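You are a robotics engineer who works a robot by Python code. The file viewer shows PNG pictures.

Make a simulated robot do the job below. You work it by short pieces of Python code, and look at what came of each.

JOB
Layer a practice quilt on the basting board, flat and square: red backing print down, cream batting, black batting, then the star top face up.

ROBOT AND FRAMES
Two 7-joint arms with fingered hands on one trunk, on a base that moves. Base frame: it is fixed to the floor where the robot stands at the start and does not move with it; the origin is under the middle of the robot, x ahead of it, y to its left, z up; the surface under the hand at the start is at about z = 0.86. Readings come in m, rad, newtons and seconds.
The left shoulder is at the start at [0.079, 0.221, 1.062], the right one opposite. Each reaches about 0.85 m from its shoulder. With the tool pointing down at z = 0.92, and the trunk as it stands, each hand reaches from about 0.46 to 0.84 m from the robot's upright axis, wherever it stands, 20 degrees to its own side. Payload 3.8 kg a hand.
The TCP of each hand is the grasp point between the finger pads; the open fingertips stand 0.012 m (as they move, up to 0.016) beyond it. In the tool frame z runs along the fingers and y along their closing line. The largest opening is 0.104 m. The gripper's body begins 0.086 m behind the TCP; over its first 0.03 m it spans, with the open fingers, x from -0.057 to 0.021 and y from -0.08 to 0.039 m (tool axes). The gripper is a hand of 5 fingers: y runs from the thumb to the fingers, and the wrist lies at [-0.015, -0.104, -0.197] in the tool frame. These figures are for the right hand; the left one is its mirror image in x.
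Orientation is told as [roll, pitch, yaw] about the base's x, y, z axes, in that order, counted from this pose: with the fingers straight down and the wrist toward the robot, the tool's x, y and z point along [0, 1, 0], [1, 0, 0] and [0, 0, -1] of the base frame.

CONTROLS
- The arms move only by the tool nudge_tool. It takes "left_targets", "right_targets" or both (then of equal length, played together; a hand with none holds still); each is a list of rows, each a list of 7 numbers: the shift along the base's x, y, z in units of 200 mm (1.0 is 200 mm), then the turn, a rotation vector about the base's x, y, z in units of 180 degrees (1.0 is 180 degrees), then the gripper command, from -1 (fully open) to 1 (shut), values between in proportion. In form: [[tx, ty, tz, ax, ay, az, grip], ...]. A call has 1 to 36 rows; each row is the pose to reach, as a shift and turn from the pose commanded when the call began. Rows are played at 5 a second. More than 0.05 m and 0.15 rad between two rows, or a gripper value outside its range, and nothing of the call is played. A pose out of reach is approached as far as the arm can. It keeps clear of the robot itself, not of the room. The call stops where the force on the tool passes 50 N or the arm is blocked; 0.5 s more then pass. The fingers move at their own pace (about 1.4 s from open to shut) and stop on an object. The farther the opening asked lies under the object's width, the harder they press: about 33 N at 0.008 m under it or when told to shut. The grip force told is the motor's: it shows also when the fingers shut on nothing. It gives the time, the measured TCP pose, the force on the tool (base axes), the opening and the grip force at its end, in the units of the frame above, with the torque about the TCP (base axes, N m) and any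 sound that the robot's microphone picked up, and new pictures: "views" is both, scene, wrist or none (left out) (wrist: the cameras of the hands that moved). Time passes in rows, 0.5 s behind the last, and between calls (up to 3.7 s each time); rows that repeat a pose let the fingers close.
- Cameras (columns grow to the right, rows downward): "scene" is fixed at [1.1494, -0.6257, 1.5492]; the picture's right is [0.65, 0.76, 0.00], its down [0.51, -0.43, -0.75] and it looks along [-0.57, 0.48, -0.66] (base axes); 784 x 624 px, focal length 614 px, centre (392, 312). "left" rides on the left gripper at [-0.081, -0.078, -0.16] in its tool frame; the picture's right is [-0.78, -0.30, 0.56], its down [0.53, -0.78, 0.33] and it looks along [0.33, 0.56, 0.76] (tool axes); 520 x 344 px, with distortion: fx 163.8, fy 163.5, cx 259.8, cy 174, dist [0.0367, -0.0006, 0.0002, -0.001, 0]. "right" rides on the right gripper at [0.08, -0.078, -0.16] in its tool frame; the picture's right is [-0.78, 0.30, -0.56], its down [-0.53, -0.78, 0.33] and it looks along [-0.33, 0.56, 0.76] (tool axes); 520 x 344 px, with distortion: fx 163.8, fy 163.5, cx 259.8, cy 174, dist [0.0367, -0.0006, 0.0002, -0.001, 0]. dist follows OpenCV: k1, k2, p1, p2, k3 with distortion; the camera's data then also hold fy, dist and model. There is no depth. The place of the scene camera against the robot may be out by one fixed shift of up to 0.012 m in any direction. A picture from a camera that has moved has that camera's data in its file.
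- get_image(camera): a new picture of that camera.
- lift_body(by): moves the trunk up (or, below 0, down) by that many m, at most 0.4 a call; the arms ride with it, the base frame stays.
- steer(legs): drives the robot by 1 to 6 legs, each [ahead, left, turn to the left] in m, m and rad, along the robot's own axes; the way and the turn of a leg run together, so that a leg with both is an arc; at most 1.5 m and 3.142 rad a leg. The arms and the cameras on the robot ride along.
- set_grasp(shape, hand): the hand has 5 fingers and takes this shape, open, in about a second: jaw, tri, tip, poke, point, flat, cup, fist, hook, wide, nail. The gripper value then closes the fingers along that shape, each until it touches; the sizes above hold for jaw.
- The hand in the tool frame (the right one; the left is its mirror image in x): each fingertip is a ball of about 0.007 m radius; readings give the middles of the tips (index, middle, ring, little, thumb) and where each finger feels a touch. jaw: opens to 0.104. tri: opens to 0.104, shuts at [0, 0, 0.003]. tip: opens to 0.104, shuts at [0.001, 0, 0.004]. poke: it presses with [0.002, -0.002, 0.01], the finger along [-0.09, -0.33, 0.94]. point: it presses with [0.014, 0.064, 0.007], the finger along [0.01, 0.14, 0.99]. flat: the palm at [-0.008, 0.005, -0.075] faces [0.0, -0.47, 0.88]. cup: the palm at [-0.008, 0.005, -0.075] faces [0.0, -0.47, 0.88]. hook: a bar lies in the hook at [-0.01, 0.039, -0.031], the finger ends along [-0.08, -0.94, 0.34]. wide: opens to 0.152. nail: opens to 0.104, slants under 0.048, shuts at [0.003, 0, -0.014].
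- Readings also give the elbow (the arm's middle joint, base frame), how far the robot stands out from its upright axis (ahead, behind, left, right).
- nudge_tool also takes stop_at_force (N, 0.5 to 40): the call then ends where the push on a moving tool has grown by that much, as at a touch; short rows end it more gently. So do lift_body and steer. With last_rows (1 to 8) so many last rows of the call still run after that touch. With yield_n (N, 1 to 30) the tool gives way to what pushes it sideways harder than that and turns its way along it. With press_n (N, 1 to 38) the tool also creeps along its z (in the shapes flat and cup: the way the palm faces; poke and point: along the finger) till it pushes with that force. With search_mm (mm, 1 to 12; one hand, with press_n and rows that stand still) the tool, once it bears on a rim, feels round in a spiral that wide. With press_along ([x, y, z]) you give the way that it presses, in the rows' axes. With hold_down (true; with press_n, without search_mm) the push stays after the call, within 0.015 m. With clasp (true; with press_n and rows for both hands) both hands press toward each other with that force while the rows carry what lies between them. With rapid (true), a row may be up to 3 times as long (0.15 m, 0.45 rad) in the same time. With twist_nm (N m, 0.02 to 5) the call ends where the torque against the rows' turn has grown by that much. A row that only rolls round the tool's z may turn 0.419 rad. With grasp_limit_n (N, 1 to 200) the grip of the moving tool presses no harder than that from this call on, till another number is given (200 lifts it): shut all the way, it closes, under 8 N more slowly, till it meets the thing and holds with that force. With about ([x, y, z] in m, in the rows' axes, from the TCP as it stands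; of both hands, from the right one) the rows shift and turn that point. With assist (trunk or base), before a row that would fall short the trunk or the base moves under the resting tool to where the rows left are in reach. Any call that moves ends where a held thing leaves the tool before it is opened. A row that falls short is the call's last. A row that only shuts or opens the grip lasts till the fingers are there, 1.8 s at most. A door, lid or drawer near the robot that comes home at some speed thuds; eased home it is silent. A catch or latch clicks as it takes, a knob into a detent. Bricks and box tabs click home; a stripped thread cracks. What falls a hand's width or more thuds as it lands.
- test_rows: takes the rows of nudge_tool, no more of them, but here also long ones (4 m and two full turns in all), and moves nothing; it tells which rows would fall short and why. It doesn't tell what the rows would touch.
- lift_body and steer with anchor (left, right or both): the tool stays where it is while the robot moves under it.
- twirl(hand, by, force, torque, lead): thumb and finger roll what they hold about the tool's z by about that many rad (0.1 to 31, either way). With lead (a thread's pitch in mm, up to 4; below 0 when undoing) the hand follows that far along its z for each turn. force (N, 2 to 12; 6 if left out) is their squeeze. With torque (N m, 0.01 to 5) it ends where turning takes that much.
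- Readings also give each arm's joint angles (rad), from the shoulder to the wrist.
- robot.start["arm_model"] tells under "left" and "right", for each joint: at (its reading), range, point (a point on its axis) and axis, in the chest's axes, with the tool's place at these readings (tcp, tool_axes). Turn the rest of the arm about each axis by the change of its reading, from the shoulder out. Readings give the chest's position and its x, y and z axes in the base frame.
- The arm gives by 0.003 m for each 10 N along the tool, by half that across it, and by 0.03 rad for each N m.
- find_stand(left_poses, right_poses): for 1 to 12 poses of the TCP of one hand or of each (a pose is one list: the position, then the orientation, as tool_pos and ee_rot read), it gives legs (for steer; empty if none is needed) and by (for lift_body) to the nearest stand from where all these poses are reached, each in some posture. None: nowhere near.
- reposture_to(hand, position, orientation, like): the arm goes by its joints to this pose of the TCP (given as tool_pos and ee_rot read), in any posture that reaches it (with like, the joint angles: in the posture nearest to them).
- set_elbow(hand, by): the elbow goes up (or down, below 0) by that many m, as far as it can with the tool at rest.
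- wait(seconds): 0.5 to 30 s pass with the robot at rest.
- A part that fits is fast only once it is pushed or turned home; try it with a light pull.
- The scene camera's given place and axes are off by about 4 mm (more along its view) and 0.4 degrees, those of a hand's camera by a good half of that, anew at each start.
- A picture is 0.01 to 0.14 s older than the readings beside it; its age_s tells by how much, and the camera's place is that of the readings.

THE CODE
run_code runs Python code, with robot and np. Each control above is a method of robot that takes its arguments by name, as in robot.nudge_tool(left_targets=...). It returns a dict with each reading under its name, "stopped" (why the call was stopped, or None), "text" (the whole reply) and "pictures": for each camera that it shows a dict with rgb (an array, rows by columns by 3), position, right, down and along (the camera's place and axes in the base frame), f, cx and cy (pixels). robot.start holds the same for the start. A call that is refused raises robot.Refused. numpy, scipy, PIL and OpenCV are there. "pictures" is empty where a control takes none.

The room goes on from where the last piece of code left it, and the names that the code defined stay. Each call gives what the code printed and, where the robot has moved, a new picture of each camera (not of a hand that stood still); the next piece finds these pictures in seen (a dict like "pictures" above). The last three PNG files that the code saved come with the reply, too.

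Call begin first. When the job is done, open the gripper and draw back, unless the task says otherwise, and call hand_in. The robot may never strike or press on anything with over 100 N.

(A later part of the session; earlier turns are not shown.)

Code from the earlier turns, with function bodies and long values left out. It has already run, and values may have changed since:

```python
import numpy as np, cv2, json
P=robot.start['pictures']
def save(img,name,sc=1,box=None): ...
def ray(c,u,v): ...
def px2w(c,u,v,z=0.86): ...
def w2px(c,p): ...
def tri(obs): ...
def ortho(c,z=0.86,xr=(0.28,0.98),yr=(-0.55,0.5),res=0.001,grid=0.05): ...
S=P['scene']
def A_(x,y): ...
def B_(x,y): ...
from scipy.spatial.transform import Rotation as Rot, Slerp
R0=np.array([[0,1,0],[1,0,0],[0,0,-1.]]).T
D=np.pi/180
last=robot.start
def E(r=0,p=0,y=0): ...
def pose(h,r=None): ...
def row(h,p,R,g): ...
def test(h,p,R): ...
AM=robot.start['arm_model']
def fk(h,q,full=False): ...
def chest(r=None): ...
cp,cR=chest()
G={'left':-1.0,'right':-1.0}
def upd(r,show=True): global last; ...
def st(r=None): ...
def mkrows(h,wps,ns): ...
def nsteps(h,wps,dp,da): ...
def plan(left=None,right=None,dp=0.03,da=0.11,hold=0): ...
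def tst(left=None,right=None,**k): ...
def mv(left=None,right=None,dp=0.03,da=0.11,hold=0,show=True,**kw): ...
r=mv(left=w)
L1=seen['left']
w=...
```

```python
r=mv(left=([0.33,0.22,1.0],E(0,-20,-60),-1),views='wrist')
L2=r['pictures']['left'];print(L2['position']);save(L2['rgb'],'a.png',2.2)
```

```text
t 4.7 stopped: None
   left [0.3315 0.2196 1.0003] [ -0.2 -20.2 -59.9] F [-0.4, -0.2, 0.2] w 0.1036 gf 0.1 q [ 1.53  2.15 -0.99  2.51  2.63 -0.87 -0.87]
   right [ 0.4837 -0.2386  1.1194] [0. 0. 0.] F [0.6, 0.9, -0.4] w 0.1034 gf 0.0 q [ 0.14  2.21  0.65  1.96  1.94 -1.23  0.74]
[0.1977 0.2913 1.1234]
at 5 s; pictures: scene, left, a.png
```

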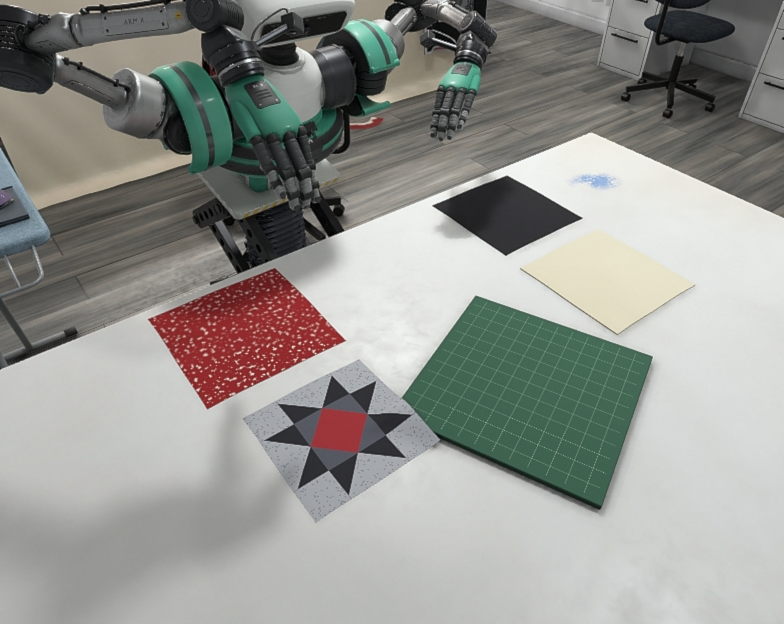

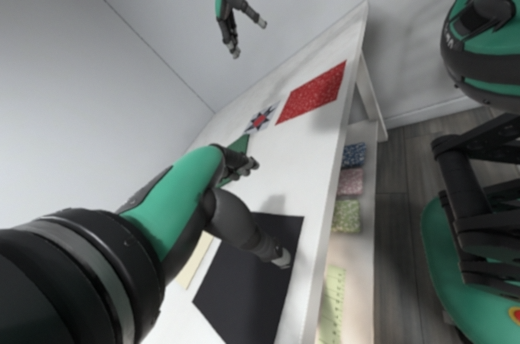

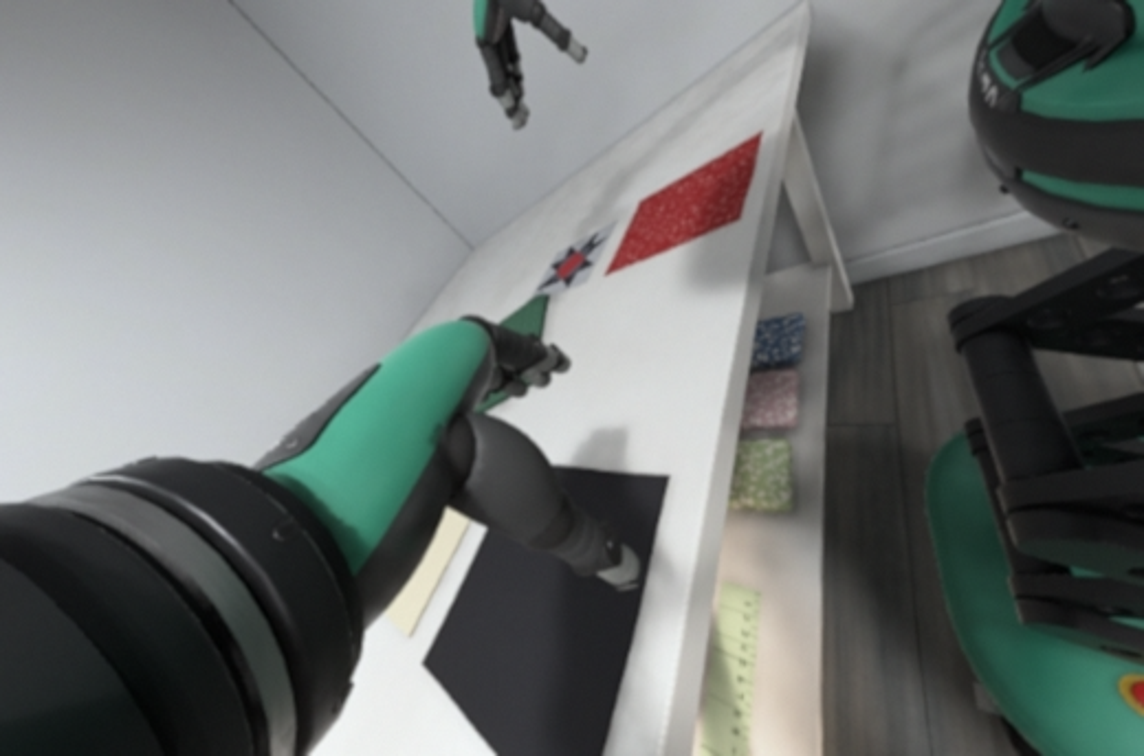

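```python
print('foot',px2w(L2,852/2.2,308/2.2,0.0))
print('table edge',px2w(L2,803/2.2,5/2.2,0.865),px2w(L2,665/2.2,750/2.2,0.865),px2w(L2,735/2.2,350/2.2,0.865))
for z in (0.1,0.15,0.2,0.25,0.3):
    print(z,'shelf',px2w(L2,830/2.2,268/2.2,z),px2w(L2,825/2.2,480/2.2,z),px2w(L2,822/2.2,740/2.2,z),'base',px2w(L2,925/2.2,490/2.2,z),px2w(L2,945/2.2,600/2.2,z),px2w(L2,975/2.2,680/2.2,z), px2w(L1,770/2,350/2,z), px2w(L1,790/2,415/2,z),px2w(L1,830/2,480/2,z))
print('estop',tri([(L1,930/2,457/2),(L2,1140/2.2,692/2.2)]))
print('scissor',tri([(L1,826/2,265/2),(L2,950/2.2,320/2.2)]))
print('chest',tri([(L1,951/2,100/2),(L2,968/2.2,100/2.2)]))
r=mv(left=([0.45,0.15,1.08],E(0,0,-30),-1))
```

```text
foot [ 0.3314 -0.8779  0.    ]
table edge [ 0.2684 -0.9154  0.865 ] [0.3326 0.3316 0.865 ] [0.3165 0.0413 0.865 ]
0.1 shelf [ 0.3687 -1.001   0.1   ] [ 0.4085 -0.1875  0.1   ] [0.4395 0.3158 0.1   ] base [ 0.2348 -0.1729  0.1   ] [0.2396 0.039  0.1   ] [0.2255 0.1515 0.1   ] [ 0.2049 -0.1971  0.1   ] [ 0.2309 -0.0049  0.1   ] [0.217  0.1618 0.1   ]
0.15 shelf [ 0.3603 -0.9379  0.15  ] [ 0.3982 -0.1641  0.15  ] [0.4276 0.3146 0.15  ] base [ 0.233  -0.1503  0.15  ] [0.2375 0.0513 0.15  ] [0.2242 0.1583 0.15  ] [ 0.2111 -0.181   0.15  ] [0.2359 0.0031 0.15  ] [0.2227 0.1628 0.15  ]
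0.2 shelf [ 0.352  -0.8747  0.2   ] [ 0.3879 -0.1407  0.2   ] [0.4158 0.3134 0.2   ] base [ 0.2312 -0.1276  0.2   ] [0.2355 0.0636 0.2   ] [0.2228 0.1651 0.2   ] [ 0.2173 -0.1648  0.2   ] [0.241  0.0111 0.2   ] [0.2284 0.1638 0.2   ]
0.25 shelf [ 0.3436 -0.8116  0.25  ] [ 0.3776 -0.1173  0.25  ] [0.404  0.3122 0.25  ] base [ 0.2294 -0.1049  0.25  ] [0.2334 0.076  0.25  ] [0.2215 0.172  0.25  ] [ 0.2235 -0.1486  0.25  ] [0.2461 0.0192 0.25  ] [0.234  0.1647 0.25  ]
0.3 shelf [ 0.3353 -0.7484  0.3   ] [ 0.3673 -0.0939  0.3   ] [0.3922 0.311  0.3   ] base [ 0.2276 -0.0822  0.3   ] [0.2314 0.0883 0.3   ] [0.2201 0.1788 0.3   ] [ 0.2297 -0.1324  0.3   ] [0.2512 0.0272 0.3   ] [0.2397 0.1657 0.3   ]
estop (array([0.0967, 0.1439, 0.3196]), [np.float64(0.0025635373735847875), np.float64(0.0025635373735847554)])
scissor (array([ 0.1687, -0.1163,  0.6772]), [np.float64(0.0007544135150729321), np.float64(0.0007544135150729463)])
chest (array([ 0.145 , -0.0805,  0.9392]), [np.float64(0.00938908179175573), np.float64(0.009389081791755677)])
t 6.8 stopped: None
   left [0.4493 0.1504 1.0814] [ -0.4   0.5 -30. ] F [0.9, -0.3, 0.6] w 0.1036 gf 0.2 q [ 0.21  2.33  0.54  2.1   2.29 -0.9   0.28]
   right [ 0.4841 -0.2379  1.1199] [-0.1  0.   0. ] F [-0.8, 0.9, 0.4] w 0.1034 gf 0.1 q [ 0.14  2.21  0.65  1.96  1.93 -1.23  0.75]
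at 7 s; pictures: scene, left
```

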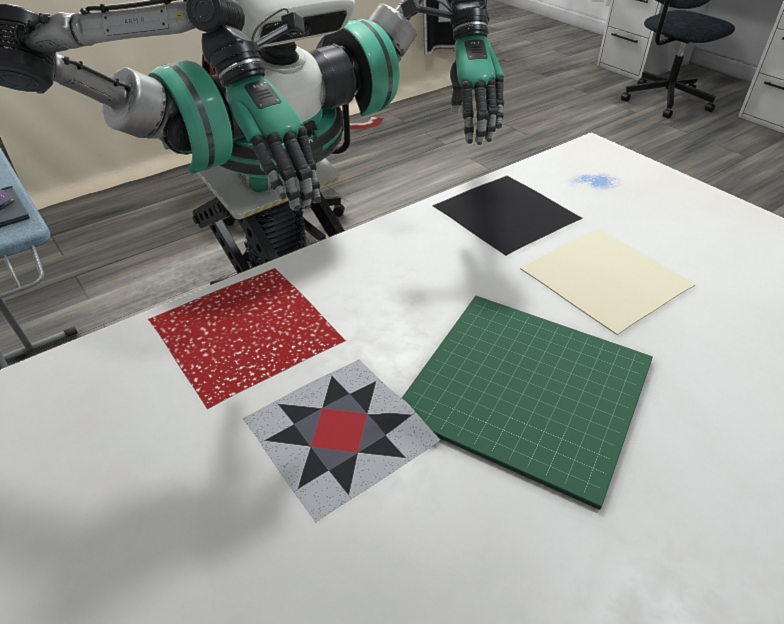

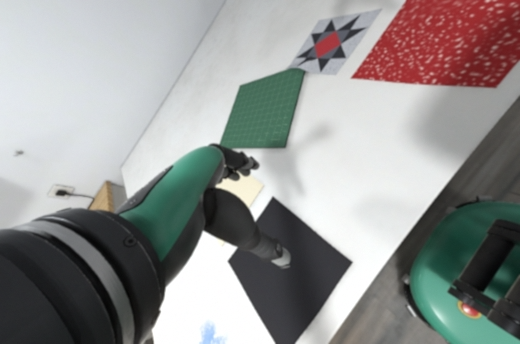

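```python
from scipy.optimize import least_squares
print('ironing board',px2w(S,50,235,0.85),px2w(S,0,140,0.85),px2w(S,75,332,0.02),px2w(L1,843/2,150/2,0.02),px2w(L1,900/2,225/2,0.02))
LIM=np.array(AM['left']['range'])
def rodr(a,t):
    K=np.array([[0,-a[2],a[1]],[a[2],0,-a[0]],[-a[1],a[0],0]]);return np.eye(3)+np.sin(t)*K+(1-np.cos(t))*K@K
_M={h:(np.array(AM[h]['axis'])/np.linalg.norm(AM[h]['axis'],axis=1)[:,None],np.array(AM[h]['point']),np.array(AM[h]['at']),np.array(AM[h]['tcp']),Rot.from_matrix(np.array(AM[h]['tool_axes']).T).as_matrix()) for h in AM}
def fk(h,q,full=False):
    ax,pt,at,tc,T0=_M[h];R=np.eye(3);t=np.zeros(3);pts=[];axs=[]
    for i in range(7):
        pts.append(R@pt[i]+t);axs.append(R@ax[i])
        Ri=rodr(ax[i],q[i]-at[i]);t=R@(pt[i]-Ri@pt[i])+t;R=R@Ri
    return (R@tc+t,R@T0,np.array(pts),np.array(axs)) if full else (R@tc+t,R@T0)
def chest_at(bx,by,hd,dz=0):
    Rz=Rot.from_euler('z',hd,degrees=True).as_matrix()
    return np.array([bx,by,0])+Rz@np.array([0.042,0,1.072+dz]),Rz@Rot.from_euler('y',0.243).as_matrix()
QN=np.array([1.7,0.6,-0.9,1.4,1.3,-1.2,0.3])
def ik(h,p,Q,ch=None,q0=None,qn=None,w=0.003):
    cp,cR=ch or chest();qn=QN if qn is None else qn
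    pt=cR.T@(np.array(p)-cp);Tt=cR.T@Q.as_matrix()@R0
    def f(q):
        a,T=fk(h,q);return np.r_[a-pt,0.2*Rot.from_matrix(T@Tt.T).as_rotvec(),w*(q-qn)*np.array([1,1,1,.3,.3,.5,.2])]
    s=least_squares(f,np.clip(qn if q0 is None else q0,LIM[:,0]+.06,LIM[:,1]-.06),bounds=(LIM[:,0]+.05,LIM[:,1]-.05))
    e=f(s.x);el=cp+cR@fk(h,s.x,True)[2][3]
    return s.x,np.linalg.norm(e[:3]),np.linalg.norm(e[3:6])/0.2,el
BC=np.array([0.817,-0.073]);BA=20*D
U=np.array([np.cos(BA),np.sin(BA),0]);V=np.array([-np.sin(BA),np.cos(BA),0]);Z=np.array([0,0,1.])
def Bp(u,v,z): return np.array([BC[0],BC[1],z])+u*U+v*V
def HQ(yaw,tilt,ref=20):  # yaw relative to ref, then tilt forward about the ref's left axis
    return E(0,0,ref)*E(0,-tilt,0)*E(0,0,yaw)
for st_ in [(0.06,-0.1,0),(0.06,-0.12,10),(0.05,-0.2,15),(0.04,-0.25,20)]:
    ch=chest_at(*st_);print(st_)
    for h,s in (('left',1),('right',-1)):
        for nm,p,Q in [('near',Bp(-0.11,0.1*s,0.88),HQ(-20*s,0)),('far',Bp(0.10,0.1*s,1.1),HQ(-20*s,55)),('far30',Bp(0.10,0.1*s,1.1),HQ(-20*s,30)),('red',np.array([0.545,-0.34+0.1*s,0.87]),HQ(-20*s,0,-3.5))]:
            q,e,a,el=ik(h,p,Q,ch);print('  ',h,nm,np.round(q,2),round(e,4),round(a,3),np.round(el,2))
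```

```text
ironing board [-0.0759 -0.4866  0.85  ] [-0.5927 -0.4446  0.85  ] [-0.8316 -0.4553  0.02  ] [-0.2204 -0.831   0.02  ] [-0.2079 -0.4882  0.02  ]
(0.06, -0.1, 0)
   left near [ 1.49  0.57 -1.13  1.71  0.78 -1.51  0.98] 0.0 0.0 [0.39 0.26 0.99]
   left far [ 1.62  0.43 -1.04  1.29 -0.03 -0.95  0.82] 0.0 0.0 [0.41 0.22 1.02]
   left far30 [ 1.83  0.28 -0.98  0.94  0.5  -1.12  0.49] 0.0 0.0 [0.43 0.18 1.08]
   left red [ 1.53  0.14 -1.31  1.77  0.75 -1.54  1.08] 0.0 0.0 [0.42 0.13 0.99]
   right near [ 1.52  0.52 -1.03  1.25  1.25 -1.2  -0.09] 0.0 0.0 [ 0.4  -0.44  1.  ]
   right far [ 1.86 -0.03 -0.84  0.2   2.01 -0.4  -1.41] 0.0039 0.011 [ 0.43 -0.29  1.1 ]
   right far30 [ 1.97 -0.05 -0.89  0.19  1.4  -0.65 -0.7 ] 0.0326 0.13 [ 0.42 -0.28  1.13]
   right red [ 1.45  1.66 -1.21  2.15  1.44 -0.93  0.26] 0.0 0.0 [ 0.15 -0.61  1.07]
(0.06, -0.12, 10)
   left near [ 1.53  0.35 -1.17  1.54  0.78 -1.44  0.88] 0.0 0.0 [0.36 0.23 0.99]
   left far [ 1.68  0.16 -1.07  1.04 -0.03 -0.8   0.82] 0.0 0.0 [0.38 0.18 1.04]
   left far30 [ 1.94 -0.07 -0.99  0.48  0.58 -0.91  0.35] 0.0001 0.0 [0.39 0.12 1.12]
   left red [ 1.55 -0.01 -1.34  1.66  0.78 -1.47  0.99] 0.0 0.0 [0.39 0.13 0.99]
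   right near [ 1.45  0.8  -1.    1.46  1.26 -1.19  0.03] 0.0 0.0 [ 0.42 -0.47  1.  ]
   right far [ 1.67  0.41 -0.89  0.83  1.33 -0.35 -0.57] 0.0 0.0 [ 0.47 -0.37  1.04]
   right far30 [ 1.99  0.11 -0.89  0.19  1.37 -0.76 -0.68] 0.0109 0.048 [ 0.46 -0.28  1.13]
   right red [ 1.53  1.96 -1.33  2.28  1.47 -0.86  0.28] 0.0001 0.0 [ 0.15 -0.61  1.09]
(0.05, -0.2, 15)
   left near [ 1.53  0.37 -1.13  1.44  0.84 -1.35  0.69] 0.0 0.0 [0.31 0.18 1.  ]
   left far [ 1.72  0.1  -1.03  0.82  0.05 -0.58  0.71] 0.0 0.0 [0.35 0.12 1.05]
   left far30 [ 2.   -0.16 -0.97  0.19  0.76 -0.69  0.1 ] 0.0114 0.045 [0.36 0.04 1.13]
   left red [ 1.53  0.12 -1.31  1.75  0.83 -1.42  0.86] 0.0 0.0 [0.34 0.11 0.99]
   right near [ 1.47  0.74 -1.02  1.45  1.16 -1.2   0.17] 0.0 0.0 [ 0.45 -0.51  1.  ]
   right far [ 1.69  0.36 -0.92  0.77  1.05 -0.32 -0.3 ] 0.0 0.0 [ 0.48 -0.4   1.05]
   right far30 [ 1.99  0.09 -0.9   0.19  1.25 -0.7  -0.54] 0.0147 0.061 [ 0.46 -0.32  1.13]
   right red [ 1.52  1.93 -1.3   2.41  1.29 -0.92  0.59] 0.0001 0.0 [ 0.19 -0.68  1.09]
(0.04, -0.25, 20)
   left near [ 1.55  0.28 -1.12  1.27  0.88 -1.28  0.53] 0.0 0.0 [0.29 0.13 1.  ]
   left far [ 1.87 -0.18 -0.98  0.23  0.24 -0.23  0.47] 0.0009 0.001 [0.33 0.01 1.09]
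   left far30 [ 1.98 -0.17 -0.97  0.19  0.83 -0.58  0.02] 0.0327 0.116 [0.33 0.01 1.12]
   left red [ 1.52  0.14 -1.29  1.73  0.88 -1.36  0.73] 0.0 0.0 [0.3  0.1  0.99]
   right near [ 1.47  0.74 -1.02  1.43  1.12 -1.21  0.23] 0.0 0.0 [ 0.46 -0.52  1.  ]
   right far [ 1.71  0.36 -0.92  0.73  0.9  -0.31 -0.16] 0.0 0.0 [ 0.48 -0.41  1.05]
   right far30 [ 1.99  0.12 -0.91  0.19  1.18 -0.67 -0.46] 0.0174 0.07 [ 0.46 -0.34  1.13]
   right red [ 1.52  1.93 -1.29  2.46  1.21 -0.98  0.75] 0.0004 0.002 [ 0.22 -0.72  1.09]
at 7 s; pictures: none, as the robot has not moved
```

```python
r=upd(robot.steer(legs=[[0.0,-0.10,0.0],[0.055,0.0,0.0]]))
print(r['robot x, y, heading'],r['stands out'])
r=upd(robot.steer(legs=[[0.0,0.0,0.13]]))
print(r['text'])
```

```text
t 9.1 stopped: None
   left [0.504  0.0497 1.0802] [ -0.2   0.2 -30. ] F [-0.9, 0.2, 0.7] w 0.1036 gf 0.0 q [ 0.21  2.33  0.54  2.11  2.28 -0.89  0.28]
   right [ 0.5409 -0.3377  1.1182] [0.  0.1 0. ] F [0.9, 0.1, -0.5] w 0.1034 gf 0.1 q [ 0.14  2.21  0.65  1.96  1.93 -1.23  0.75]
[0.0536, -0.1011, -0.003] [0.562, 0.369, 0.502, 0.525]
t 10.2 stopped: None
   left [0.4812 0.1057 1.0802] [ -0.1   0.1 -22.5] F [-1.0, 0.6, 0.0] w 0.1036 gf 0.1 q [ 0.21  2.33  0.54  2.11  2.28 -0.89  0.28]
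   right [ 0.5654 -0.2745  1.1205] [0.  0.2 7.4] F [0.0, -0.1, 0.0] w 0.1034 gf 0.2 q [ 0.14  2.21  0.65  1.96  1.93 -1.23  0.75]
time_s: 10.2
left_tool_pos: [0.4812, 0.1057, 1.0802]
left_ee_rot: [-0.001, 0.002, -0.393]
left_wrist_force: [-1.0, 0.6, 0.0]
left_wrist_torque: [-0.01, 0.02, 0.0]
left_grip_width: 0.1036
left_gripper_force: 0.1
left_shape: jaw
left_fingertips: [[-0.0064, 0.058, 0.003], [0.011, 0.0597, 0.0037], [0.0279, 0.0598, -0.0002], [0.0433, 0.0566, -0.0192], [0.0001, -0.0596, 0.0022]]
left_joint angles: [0.213, 2.328, 0.538, 2.107, 2.281, -0.888, 0.279]
left_elbow: [0.1098, 0.3345, 1.2726]
right_tool_pos: [0.5654, -0.2745, 1.1205]
right_ee_rot: [0.0, 0.003, 0.13]
right_wrist_force: [0.0, -0.1, 0.0]
right_wrist_torque: [0.0, 0.01, -0.01]
right_grip_width: 0.1034
right_gripper_force: 0.2
right_shape: jaw
right_fingertips: [[0.0059, 0.0582, 0.0029], [-0.011, 0.0595, 0.0034], [-0.0278, 0.0589, -0.0009], [-0.043, 0.0567, -0.0183], [-0.0001, -0.0588, 0.0017]]
right_joint angles: [0.141, 2.208, 0.653, 1.96, 1.934, -1.23, 0.747]
right_elbow: [0.232, -0.5251, 1.2478]
trunk travel left (down, up): [-0.15, 0.306]
robot x, y, heading: [0.0526, -0.0996, 0.131]
stands out: [0.561, 0.362, 0.501, 0.526]
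chest position: [0.0939, -0.0951, 1.0731]
chest axes: [[0.9619, 0.1262, -0.2426], [-0.1299, 0.9915, 0.0008], [0.2407, 0.0307, 0.9701]]
at 10 s; pictures: scene, right, left
```

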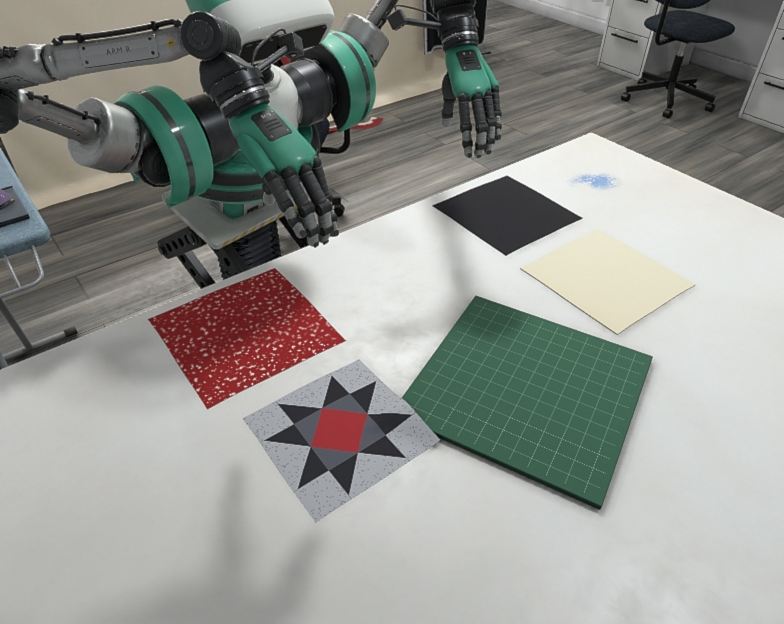

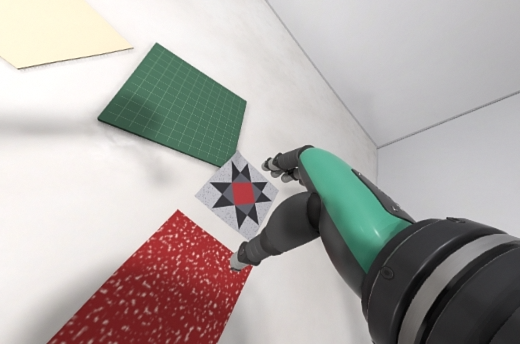

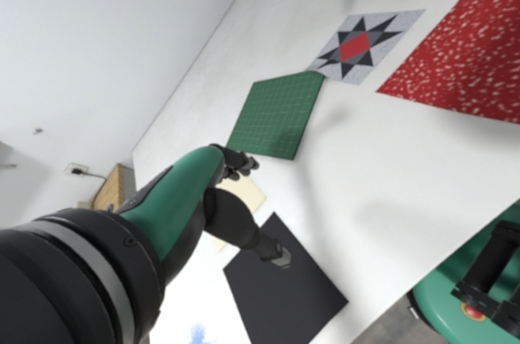

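```python
CAL=[('right',P['right']),('left',P['left']),('left',L1),('right',seen['right']),('left',seen['left'])]
def repo(h,p,Q,qn=None):
    q,e,a,el=ik(h,p,Q,qn=qn);print(h,np.round(q,2),e,a,el)
    return upd(robot.reposture_to(hand=h,position=[float(x) for x in p],orientation=[float(x) for x in Q.as_euler('xyz')],like=[float(x) for x in q]))
r=repo('right',[0.64,-0.36,1.02],E(0,0,20))
r=repo('left',[0.62,0.08,1.02],E(0,0,-15))
```

```text
right [ 1.6   1.27 -0.86  1.82  1.44 -1.45  0.28] 2.660410720356956e-05 0.00013386505371649026 [ 0.304  -0.5655  1.0588]
t 13.1 stopped: None
   left [0.4798 0.1063 1.0806] [ -0.1   0.2 -22.6] F [-0.4, 0.5, 0.6] w 0.1036 gf 0.1 q [ 0.21  2.33  0.54  2.11  2.28 -0.88  0.28]
   right [ 0.639  -0.3605  1.0202] [-0.2  0.  20.1] F [0.4, 0.7, 0.3] w 0.1038 gf 0.0 q [ 1.52  1.25 -0.77  1.82  1.42 -1.48  0.28]
left [ 1.68  0.67 -0.95  1.73  1.18 -1.57  0.53] 3.2932618116195165e-06 1.54854914178292e-05 [0.3241 0.3217 1.0476]
t 16.8 stopped: None
   left [0.6206 0.0792 1.0206] [ -0.2  -0.1 -15.1] F [0.4, -0.2, 0.3] w 0.1036 gf 0.1 q [ 1.65  0.65 -0.91  1.74  1.16 -1.6   0.52]
   right [ 0.6409 -0.3596  1.0187] [ 0.  -0.1 20. ] F [0.0, 0.5, -0.2] w 0.1038 gf 0.1 q [ 1.57  1.27 -0.83  1.82  1.44 -1.46  0.28]
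at 17 s; pictures: scene, right, left
```

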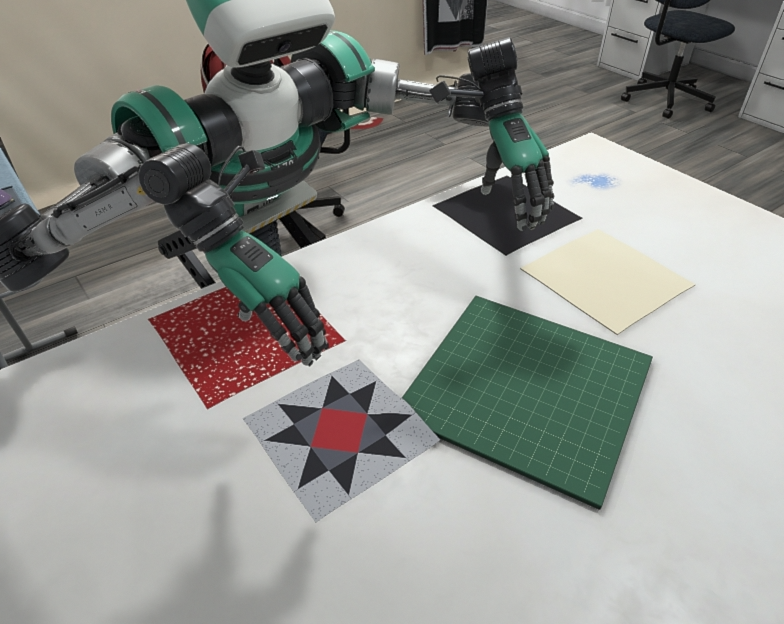

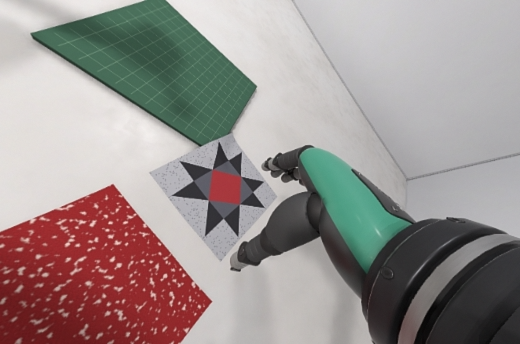

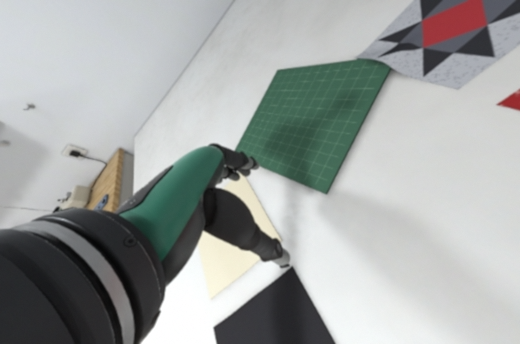

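```python
CAL+=[('right',seen['right']),('left',seen['left'])]
def grip(left=None,right=None,n=2,show=False,**kw):
    pl={}
    for h,g in (('left',left),('right',right)):
        if g is not None: pl[h+'_targets']=[[0,0,0,0,0,0,float(g)]]*n;G[h]=float(g)
    return upd(robot.nudge_tool(**pl,**kw),show)
for sh in ('jaw','tri','tip'):
    upd(robot.set_grasp(shape=sh,hand='right'),False)
    for g in (0,0.3,0.6,0.8,1):
        r=grip(right=g,n=3);print(sh,g,r['right_grip_width'],r['right_gripper_force'],r['right_fingertips'])
r=grip(right=0.3)
```

```text
jaw 0 0.0512 0.2 [[0.0066, 0.033, 0.0044], [-0.0115, 0.0332, 0.003], [-0.027, 0.0329, 0.0003], [-0.0423, 0.036, -0.0119], [0.0002, -0.0338, 0.0032]]
jaw 0.3 0.0362 0.1 [[0.0057, 0.0245, 0.0045], [-0.0109, 0.0249, 0.004], [-0.027, 0.0257, 0.0005], [-0.0425, 0.0274, -0.0124], [-0.0001, -0.0256, 0.0028]]
jaw 0.6 0.0194 0.1 [[0.0062, 0.0169, 0.0045], [-0.01, 0.0169, 0.0042], [-0.0265, 0.0178, 0.0002], [-0.0421, 0.0203, -0.0119], [-0.0006, -0.0183, 0.0024]]
jaw 0.8 0.0084 0.0 [[0.0054, 0.0102, 0.0037], [-0.0108, 0.0115, 0.0038], [-0.0265, 0.0125, -0.0004], [-0.0436, 0.0145, -0.0122], [-0.0002, -0.0095, 0.0018]]
jaw 1 0.0 33.2 [[0.0057, 0.0049, 0.0038], [-0.0096, 0.0014, 0.0021], [-0.0269, 0.0038, 0.0012], [-0.0435, 0.0048, -0.011], [-0.0009, 0.0003, 0.001]]
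tri 0 0.0503 0.1 [[0.0082, 0.0326, 0.0044], [-0.0091, 0.0332, 0.0042], [-0.0254, -0.007, -0.0562], [-0.0364, -0.0075, -0.0625], [-0.0003, -0.0332, 0.0029]]
tri 0.3 0.0364 0.0 [[0.0079, 0.0253, 0.0037], [-0.0087, 0.0252, 0.004], [-0.0252, -0.0083, -0.0561], [-0.0366, -0.0081, -0.0605], [-0.0002, -0.0266, 0.0036]]
tri 0.6 0.0194 0.0 [[0.0089, 0.0154, 0.0041], [-0.0092, 0.0161, 0.0042], [-0.0254, -0.008, -0.055], [-0.0356, -0.0072, -0.0617], [-0.0004, -0.0174, 0.0018]]
tri 0.8 0.0086 0.1 [[0.0097, 0.0121, 0.0042], [-0.0091, 0.012, 0.0037], [-0.0246, -0.0072, -0.0567], [-0.0366, -0.0069, -0.0619], [-0.0005, -0.0135, 0.0027]]
tri 1 0.0 33.1 [[0.0092, 0.0036, 0.0037], [-0.0105, 0.0022, 0.0014], [-0.0253, -0.007, -0.0614], [-0.0363, -0.008, -0.0658], [0.0, 0.003, 0.0005]]
tip 0 0.0508 0.1 [[0.0, 0.0343, 0.0043], [-0.0093, -0.0041, -0.0473], [-0.0247, -0.0071, -0.0546], [-0.0361, -0.0078, -0.061], [0.0005, -0.0337, 0.0029]]
tip 0.3 0.0395 0.1 [[0.0, 0.0243, 0.0046], [-0.0093, -0.0041, -0.0473], [-0.0245, -0.0074, -0.055], [-0.0361, -0.0078, -0.061], [0.0003, -0.0258, 0.0032]]
tip 0.6 0.0214 0.0 [[0.0006, 0.0169, 0.0041], [-0.0093, -0.0041, -0.0473], [-0.025, -0.0069, -0.0545], [-0.0361, -0.0078, -0.061], [0.0001, -0.0174, 0.0031]]
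tip 0.8 0.0089 0.1 [[0.0009, 0.0132, 0.0046], [-0.0093, -0.0041, -0.0473], [-0.025, -0.0069, -0.0545], [-0.0361, -0.0078, -0.061], [-0.0005, -0.0132, 0.0036]]
tip 1 0.0002 33.4 [[0.002, 0.0029, 0.0039], [-0.0093, -0.004, -0.0538], [-0.0241, -0.0068, -0.0597], [-0.0355, -0.0077, -0.066], [-0.0053, -0.0016, 0.001]]
at 44 s; pictures: scene, right
```

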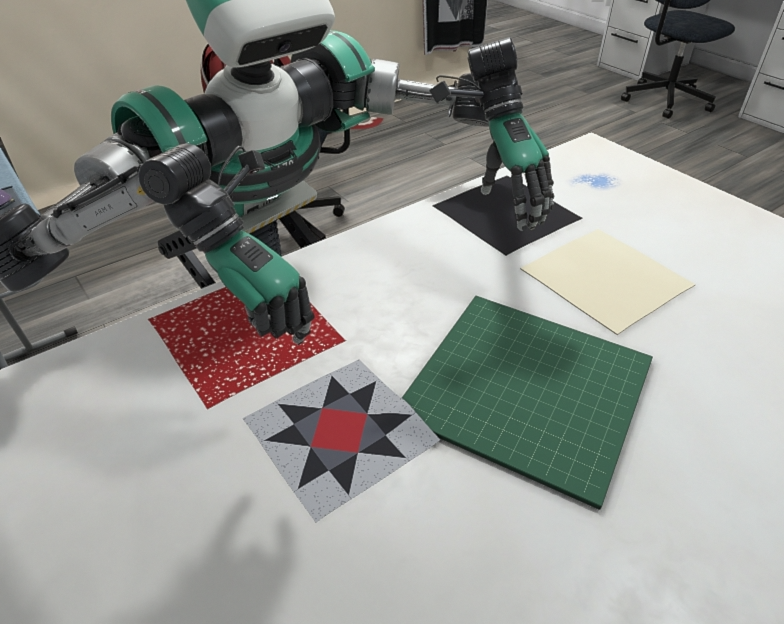

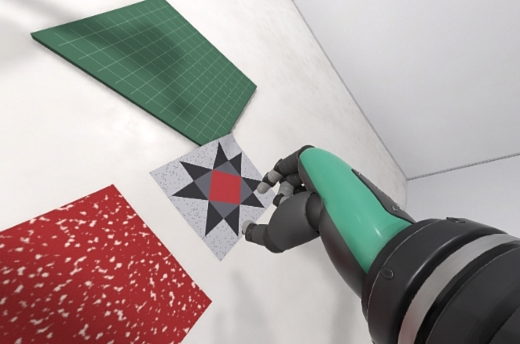

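```python
upd(robot.set_grasp(shape='tip',hand='left'),False);G['left']=-1
r=mv(left=([0.52,0.0,0.90],E(0,0,-20),0.3),right=([0.63,-0.52,0.90],E(0,0,15),0.3),hold=2,views='both')
CAL+=[('right',r['pictures']['right']),('left',r['pictures']['left'])]
def touch(h,dz=0.04,f=2.0,**kw):
    p,Q=pose(h)
    return mv(**{h:(p-[0,0,dz],Q,None)},dp=0.003,stop_at_force=f,**kw)
for h in ('left','right'):
    r=touch(h);print([ (k,r[k]) for k in r if k.startswith(h) and ('tip' in k or 'touch' in k or 'feel' in k)])
r=upd(robot.wait(seconds=1));print(r['text'])
```

```text
t 47.9 stopped: None
   left [0.5212 0.0022 0.8985] [  0.1  -0.1 -19.8] F [-0.7, -0.3, 0.2] w 0.0349 gf 0.1 q [ 1.39  0.73 -1.04  2.2   0.96 -1.51  0.81]
   right [ 0.6305 -0.5224  0.9018] [ 0.2  0.1 15.2] F [-0.2, 0.0, -0.1] w 0.0368 gf 0.1 q [ 1.26  1.66 -0.96  1.7   1.68 -0.98 -0.08]
t 50.6 stopped: stopped in row 11 (left hand): the force on the tool changed by as much as was asked; the commanded pose now lies on the row's line, as far along as the tool got
   left [ 0.52   -0.0001  0.8716] [  0.1  -0.1 -19.8] F [-0.6, -0.8, -0.3] w 0.0352 gf 0.0 q [ 1.34  0.74 -1.08  2.21  0.89 -1.46  0.82]
   right [ 0.6307 -0.5222  0.9016] [ 0.2  0.2 15.2] F [0.4, -0.2, -0.1] w 0.0368 gf 0.0 q [ 1.26  1.66 -0.96  1.71  1.68 -0.98 -0.08]
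[('left_fingertips', [[-0.0001, 0.0249, 0.0039], [0.0092, -0.0043, -0.0466], [0.0246, -0.0069, -0.0564], [0.0369, -0.0081, -0.0615], [-0.0005, -0.0263, 0.0033]])]
t 53.5 stopped: stopped in row 12 (right hand): the force on the tool changed by as much as was asked; the commanded pose now lies on the row's line, as far along as the tool got
   left [0.52   0.0001 0.8715] [  0.1  -0.2 -19.8] F [-0.5, -0.8, 0.6] w 0.0354 gf 0.0 q [ 1.34  0.74 -1.08  2.21  0.89 -1.46  0.82]
   right [ 0.6309 -0.5212  0.8725] [ 0.2  0.2 15.2] F [-0.5, -0.7, 1.1] w 0.0371 gf 0.1 q [ 1.22  1.66 -1.    1.71  1.67 -0.9  -0.09]
[('right_fingertips', [[0.0002, 0.0245, 0.0039], [-0.009, -0.0038, -0.0472], [-0.0252, -0.0065, -0.0546], [-0.0365, -0.0085, -0.0618], [0.0002, -0.0258, 0.0025]]), ('right_touch', [None, None, None, None, [0.004, -0.0313, 0.0121]])]
t 54.5 stopped: None
   left [0.5201 0.0001 0.8712] [  0.1  -0.1 -19.8] F [0.1, 0.1, 0.0] w 0.0383 gf 0.1 q [ 1.34  0.74 -1.08  2.21  0.89 -1.46  0.82]
   right [ 0.631  -0.5212  0.8724] [ 0.2  0.1 15.2] F [-0.2, 0.8, 1.4] w 0.0394 gf 0.0 q [ 1.22  1.66 -1.    1.71  1.67 -0.9  -0.09]
time_s: 54.5
left_tool_pos: [0.5201, 0.0001, 0.8712]
left_ee_rot: [0.001, -0.002, -0.346]
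left_wrist_force: [0.1, 0.1, 0.0]
left_mean force: [0.03, 0.28, 0.23]
left_wrist_torque: [-0.02, 0.03, 0.03]
left_grip_width: 0.0383
left_gripper_force: 0.1
left_shape: tip
left_fingertips: [[-0.0003, 0.0248, 0.0025], [0.0092, -0.0043, -0.0466], [0.0246, -0.0069, -0.0564], [0.0369, -0.0081, -0.0615], [-0.0005, -0.0263, 0.0033]]
left_joint angles: [1.339, 0.74, -1.077, 2.211, 0.89, -1.463, 0.819]
left_elbow: [0.2903, 0.3323, 0.9706]
right_tool_pos: [0.631, -0.5212, 0.8724]
right_ee_rot: [0.003, 0.001, 0.265]
right_wrist_force: [-0.2, 0.8, 1.4]
right_mean force: [0.03, 0.1, 0.84]
right_wrist_torque: [0.02, 0.0, 0.03]
right_grip_width: 0.0394
right_gripper_force: 0.0
right_shape: tip
right_fingertips: [[0.0002, 0.0245, 0.0039], [-0.009, -0.0038, -0.0472], [-0.0252, -0.0065, -0.0546], [-0.0365, -0.0085, -0.0618], [0.0002, -0.0267, 0.0024]]
right_touch: [[0.0028, 0.027, 0.012], -, -, -, -]
right_joint angles: [1.216, 1.66, -0.997, 1.71, 1.674, -0.901, -0.089]
right_elbow: [0.2076, -0.5993, 1.078]
trunk travel left (down, up): [-0.151, 0.305]
robot x, y, heading: [0.0526, -0.0995, 0.129]
stands out: [0.566, 0.362, 0.465, 0.567]
chest position: [0.0934, -0.0952, 1.0736]
chest axes: [[0.9624, 0.1255, -0.2409], [-0.1293, 0.9916, 0.0], [0.2389, 0.0312, 0.9705]]
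at 55 s; pictures: scene, right, left
```

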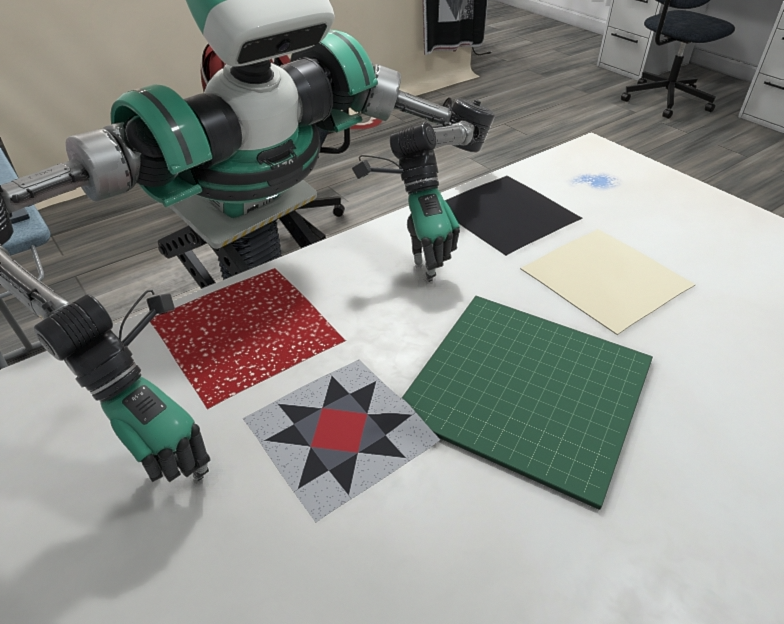

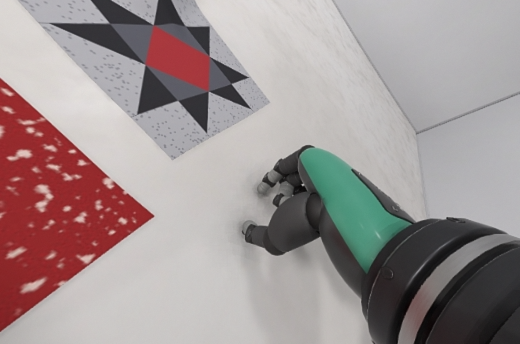

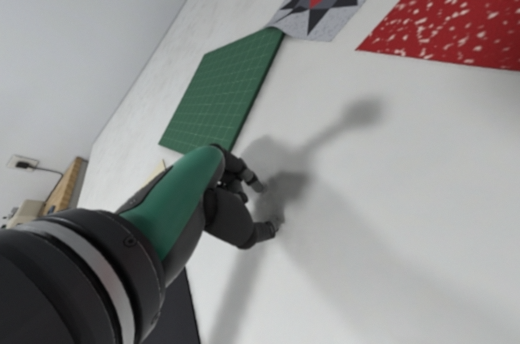

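```python
CAL+=[('right',seen['right']),('left',seen['left'])]
S_touch=seen['scene']
from scipy.ndimage import map_coordinates, gaussian_filter
def corr(c,x):
    c=dict(c);Rm=np.array([c['right'],c['down'],c['along']]).T
    c['position']=c['position']+Rm@x[:3];Rm=Rm@Rot.from_rotvec(x[3:6]).as_matrix()
    c['right'],c['down'],c['along']=Rm.T;return c
def sq(cx,cy,a,s,z):
    u=np.array([np.cos(a),np.sin(a),0]);v=np.array([-np.sin(a),np.cos(a),0]);c=np.array([cx,cy,z])
    return np.array([c+s/2*(i*u+j*v) for i,j in ((-1,-1),(-1,1),(1,1),(1,-1))])
def iscol(k,rgb):
    r,g,b=rgb
    if k=='red': return r>1.6*g and r>1.6*b and r>60
    if k=='black': return max(rgb)<85 and abs(r-g)<14 and b>=g-3
    if k=='cream': return r-b>18 and r>150
    if k=='board': return g>r*1.2 and g>b*1.03 and g<135 and g<r*2.0
def istable(rgb): return min(rgb)>115 and max(rgb)-min(rgb)<16
def edgepts(c,k,Cn,sr=7,n=24):
    img=gaussian_filter(c['rgb'].astype(float),(0.6,0.6,0));out=[];H,W,_=img.shape
    cen=Cn.mean(0)
    for e in range(4):
        a,b=Cn[e],Cn[(e+1)%4];nrm=(a+b)/2-cen;nrm/=np.linalg.norm(nrm)
        if k=='board' and (c['position']-a)@nrm>-0.01: continue  # side face visible
        for s in np.linspace(0.06,0.94,n):
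            p=a+(b-a)*s;uv=w2px(c,p);t=w2px(c,p+(b-a)*0.01)-uv
            if not np.all(np.isfinite(uv+t)) or not(12<uv[0]<W-12 and 12<uv[1]<H-12): continue
            t/=np.linalg.norm(t);nn=np.array([t[1],-t[0]])
            if nn@(w2px(c,p+nrm*0.002)-uv)<0: nn=-nn
            ds=np.arange(-sr-4,sr+4.01,0.25);pp=uv+ds[:,None]*nn
            pr=np.stack([map_coordinates(img[...,i],[pp[:,1],pp[:,0]],order=1,mode='nearest') for i in range(3)],-1)
            sig=pr[:,2]-pr[:,0] if k=='cream' else pr[:,1]
            g=np.gradient(sig);i=16+np.argmax(g[16:-16])
            if not(iscol(k,pr[i-12]) and istable(pr[i+12])): continue
            wv=np.clip(g[i-6:i+7],0,None)**2;d=(wv*ds[i-6:i+7]).sum()/wv.sum()
            out.append((e,uv+d*nn))
    return out
OB={'red':[0.438,-0.329,-3.5*D,0.24,0.8612],'black':[0.474,0.268,-3.7*D,0.22,0.862],'cream':[0.736,0.243,-3.7*D,0.22,0.862],'board':[0.82,-0.07,20*D,0.295,0.872]}
CX={'scene':np.zeros(6),'left':np.zeros(6),'right':np.zeros(6)}
pics=[('scene',S),('scene',S_touch)]+CAL
def rays(c,uv):
    uv=np.array(uv,float)
    if 'dist' in c:
        K=np.array([[c['f'],0,c['cx']],[0,c['fy'],c['cy']],[0,0,1]]);xy=cv2.undistortPoints(uv[:,None,:],K,np.array(c['dist']))[:,0]
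    else: xy=(uv-[c['cx'],c['cy']])/c['f']
    return np.c_[xy,np.ones(len(xy))]
names=list(OB)
for it in range(3):
    obs=[]
    for ip,(n,c) in enumerate(pics):
        for k in names:
            ep=edgepts(corr(c,CX[n]),k,sq(*OB[k]),sr=9 if it==0 else 4)
            if ep: obs.append((ip,k,np.array([e for e,_ in ep]),rays(c,[u for _,u in ep])))
    def unpack(x):
        cx={n:x[6*i:6*i+6] for i,n in enumerate(('scene','left','right'))}
        ob={k:list(x[18+4*i:22+4*i])+[OB[k][4]] for i,k in enumerate(names)};ob['board'][4]=x[34]
        return cx,ob,x[35:].reshape(-1,6)
    def res(x,parts=False):
        cx,ob,pe=unpack(x);out=[]
        cs=[corr(c,cx[n]+(pe[i] if n!='scene' else 0)) for i,(n,c) in enumerate(pics)]
        for ip,k,es,rr in obs:
            c=cs[ip];Cn=sq(*ob[k]);Rm=np.array([c['right'],c['down'],c['along']]);Pc=(Cn-c['position'])@Rm.T
            N=np.cross(Pc,np.roll(Pc,-1,0));N/=np.linalg.norm(N[:,:2],axis=1)[:,None]
            out.append((N[es]*rr).sum(1)*c['f']/1.0)
        if parts: return out
        out+=[cx['scene']/np.r_[[.01]*3,[.007]*3],cx['left']/np.r_[[.003]*3,[.005]*3],cx['right']/np.r_[[.003]*3,[.005]*3],(pe/np.r_[[.0006]*3,[.002]*3]).ravel()]
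        return np.concatenate(out)
    x0=np.r_[CX['scene'],CX['left'],CX['right'],np.concatenate([OB[k][:4] for k in names]),OB['board'][4],np.zeros(6*len(pics))]
    s=least_squares(res,x0,loss='soft_l1',x_scale=0.01)
    CX,OB,pe=unpack(s.x);print(len(s.fun),np.median(np.abs(s.fun)))
print(CX)
for k in OB: print(k,np.array(OB[k]),OB[k][2]/D)
for (ip,k,es,rr),e in zip(obs,res(s.x,True)): print(ip,pics[ip][0],k,len(e),np.round(np.median(np.abs(e)),2),end=' | ')
```

```text
2123 0.16796326894374122
2129 0.1661118689957166
2128 0.16950263067249868
{'scene': array([ 0.0105,  0.0041, -0.0076,  0.0012,  0.0023, -0.0035]), 'left': array([-0.0009, -0.0002, -0.003 , -0.0012,  0.0018, -0.0015]), 'right': array([ 0.0007,  0.0001,  0.0001, -0.0035, -0.0012, -0.0028])}
red [ 0.4428 -0.3276 -0.0676  0.2395  0.8612] -3.8744565557080515
black [ 0.4765  0.2728 -0.0653  0.2207  0.862 ] -3.7393605393353258
cream [ 0.7412  0.2487 -0.0662  0.2219  0.862 ] -3.79027891775998
board [ 0.8247 -0.0688  0.3557  0.3012  0.8678] 20.382517034692363
0 scene red 91 0.26 | 0 scene black 96 0.21 | 0 scene cream 96 0.22 | 0 scene board 70 0.05 | 1 scene red 88 0.25 | 1 scene black 82 0.22 | 1 scene cream 96 0.21 | 1 scene board 70 0.04 | 2 right red 77 0.21 | 2 right cream 38 0.12 | 2 right board 70 0.17 | 3 left red 9 0.5 | 3 left black 84 0.22 | 3 left cream 62 0.17 | 3 left board 46 0.08 | 4 left red 96 0.21 | 4 left black 53 0.19 | 4 left cream 48 0.22 | 4 left board 1 2.86 | 5 right red 50 0.18 | 5 right cream 34 0.14 | 5 right board 70 0.1 | 6 left red 41 0.18 | 6 left black 62 0.21 | 6 left cream 28 0.12 | 6 left board 47 0.09 | 7 right red 31 0.21 | 7 right board 52 0.15 | 8 left black 34 0.24 | 8 left cream 58 0.24 | 8 left board 47 0.07 | 9 right red 21 0.25 | 10 left red 19 0.41 | 10 left black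 17 0.11 | 10 left board 46 0.07 | 11 right red 18 0.25 | 12 left red 15 0.6 | 12 left black 11 0.1 | 12 left cream 12 0.31 | 12 left board 46 0.09 |
at 55 s; pictures: none, as the robot has not moved
```

```python
def cam(n,src=None):
    c=(src or seen)[n];return corr(c,CX[n])
def Fr(k):
    cx,cy,a=OB[k][:3];u=np.array([np.cos(a),np.sin(a),0]);v=np.array([-np.sin(a),np.cos(a),0])
    return lambda uu,vv,z:np.array([cx,cy,z])+uu*u+vv*v
BC=np.array(OB['board'][:2]);BA=OB['board'][2]
U=np.array([np.cos(BA),np.sin(BA),0]);V=np.array([-np.sin(BA),np.cos(BA),0])
def HQ(h,ref,tilt=0,roll=12,yaw=0):
    s=1 if h=='right' else -1
    return E(0,0,ref)*E(0,-tilt,0)*E(0,0,s*yaw)*E(s*roll,0,0)
Rp=Fr('red');ra=OB['red'][2]/D
pl,Ql=pose('left');pr,Qr=pose('right')
wl=[(pl+[0,0,0.05],Ql,0.4),(Rp(0.093,0.10,0.91),HQ('left',ra),0.4)]
wr=[(pr+[0,0,0.05],Qr,0.4),(Rp(0.093,-0.10,0.91),HQ('right',ra),0.4)]
print(tst(left=wl,right=wr))
print(tst(left=wl+[(Rp(0.093,0.10,0.87),None,None)],right=wr+[(Rp(0.093,-0.10,0.87),None,None)]))
print(ik('left',Rp(0.093,0.10,0.87),HQ('left',ra)),ik('right',Rp(0.093,-0.10,0.87),HQ('right',ra)))
```

```text
every row is in reach
every row is in reach
(array([ 1.5268,  0.0276, -1.3461,  1.7072,  0.7008, -1.5118,  1.4285]), np.float64(1.8919517112757677e-05), np.float64(0.00011471339522905166), array([0.3859, 0.1449, 0.9877])) (array([ 1.5118,  1.9747, -1.3464,  2.2862,  1.4083, -0.806 ,  0.6866]), np.float64(5.584226477508927e-05), np.float64(0.000311488709798225), array([ 0.1148, -0.5976,  1.0969]))
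at 55 s; pictures: scene
```

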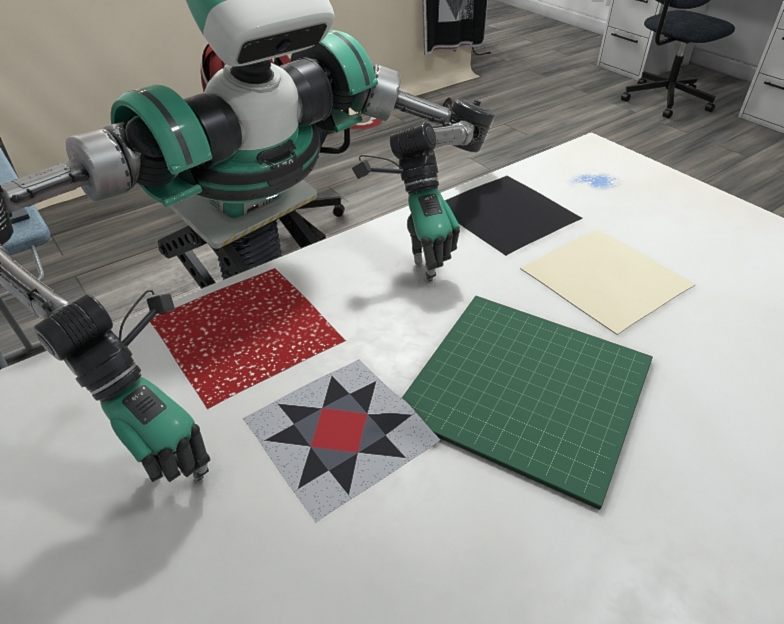

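```python
r=mv(left=wl,right=wr,hold=1)
r=mv(left=(Rp(0.093,0.10,0.879),HQ('left',ra),0.4),right=(Rp(0.093,-0.10,0.879),HQ('right',ra),0.4),dp=0.01,hold=2,views='both')
def zoom(r=None,name='a.png',sc=3):
    p=(r or {}).get('pictures') or seen
    ims=[]
    if 'left' in p: ims.append(p['left']['rgb'][90:300,170:370])
    if 'right' in p: ims.append(p['right']['rgb'][90:300,150:350])
    save(np.hstack(ims),name,sc)
zoom(r)
```

```text
t 57.2 stopped: None
   left [ 0.5443 -0.2348  0.9117] [-12.    0.1  -4. ] F [0.1, 0.5, 0.3] w 0.0307 gf 0.1 q [ 1.51 -0.02 -1.21  1.7   0.69 -1.62  1.34]
   right [ 0.5289 -0.4348  0.9095] [11.7 -0.1 -4. ] F [-0.8, -0.1, -0.7] w 0.0295 gf 0.0 q [ 1.24  2.05 -1.01  2.28  1.59 -0.78  0.65]
t 58.4 stopped: None
   left [ 0.54   -0.2337  0.8783] [-12.   0.  -4.] F [0.4, 0.0, 0.3] w 0.0307 gf 0.2 q [ 1.46  0.   -1.26  1.72  0.64 -1.58  1.36]
   right [ 0.5281 -0.434   0.8791] [12.3  0.4 -4. ] F [-0.1, 0.4, 0.1] w 0.0295 gf 0.1 q [ 1.23  2.03 -1.09  2.29  1.51 -0.72  0.68]
at 58 s; pictures: scene, right, left, a.png
```

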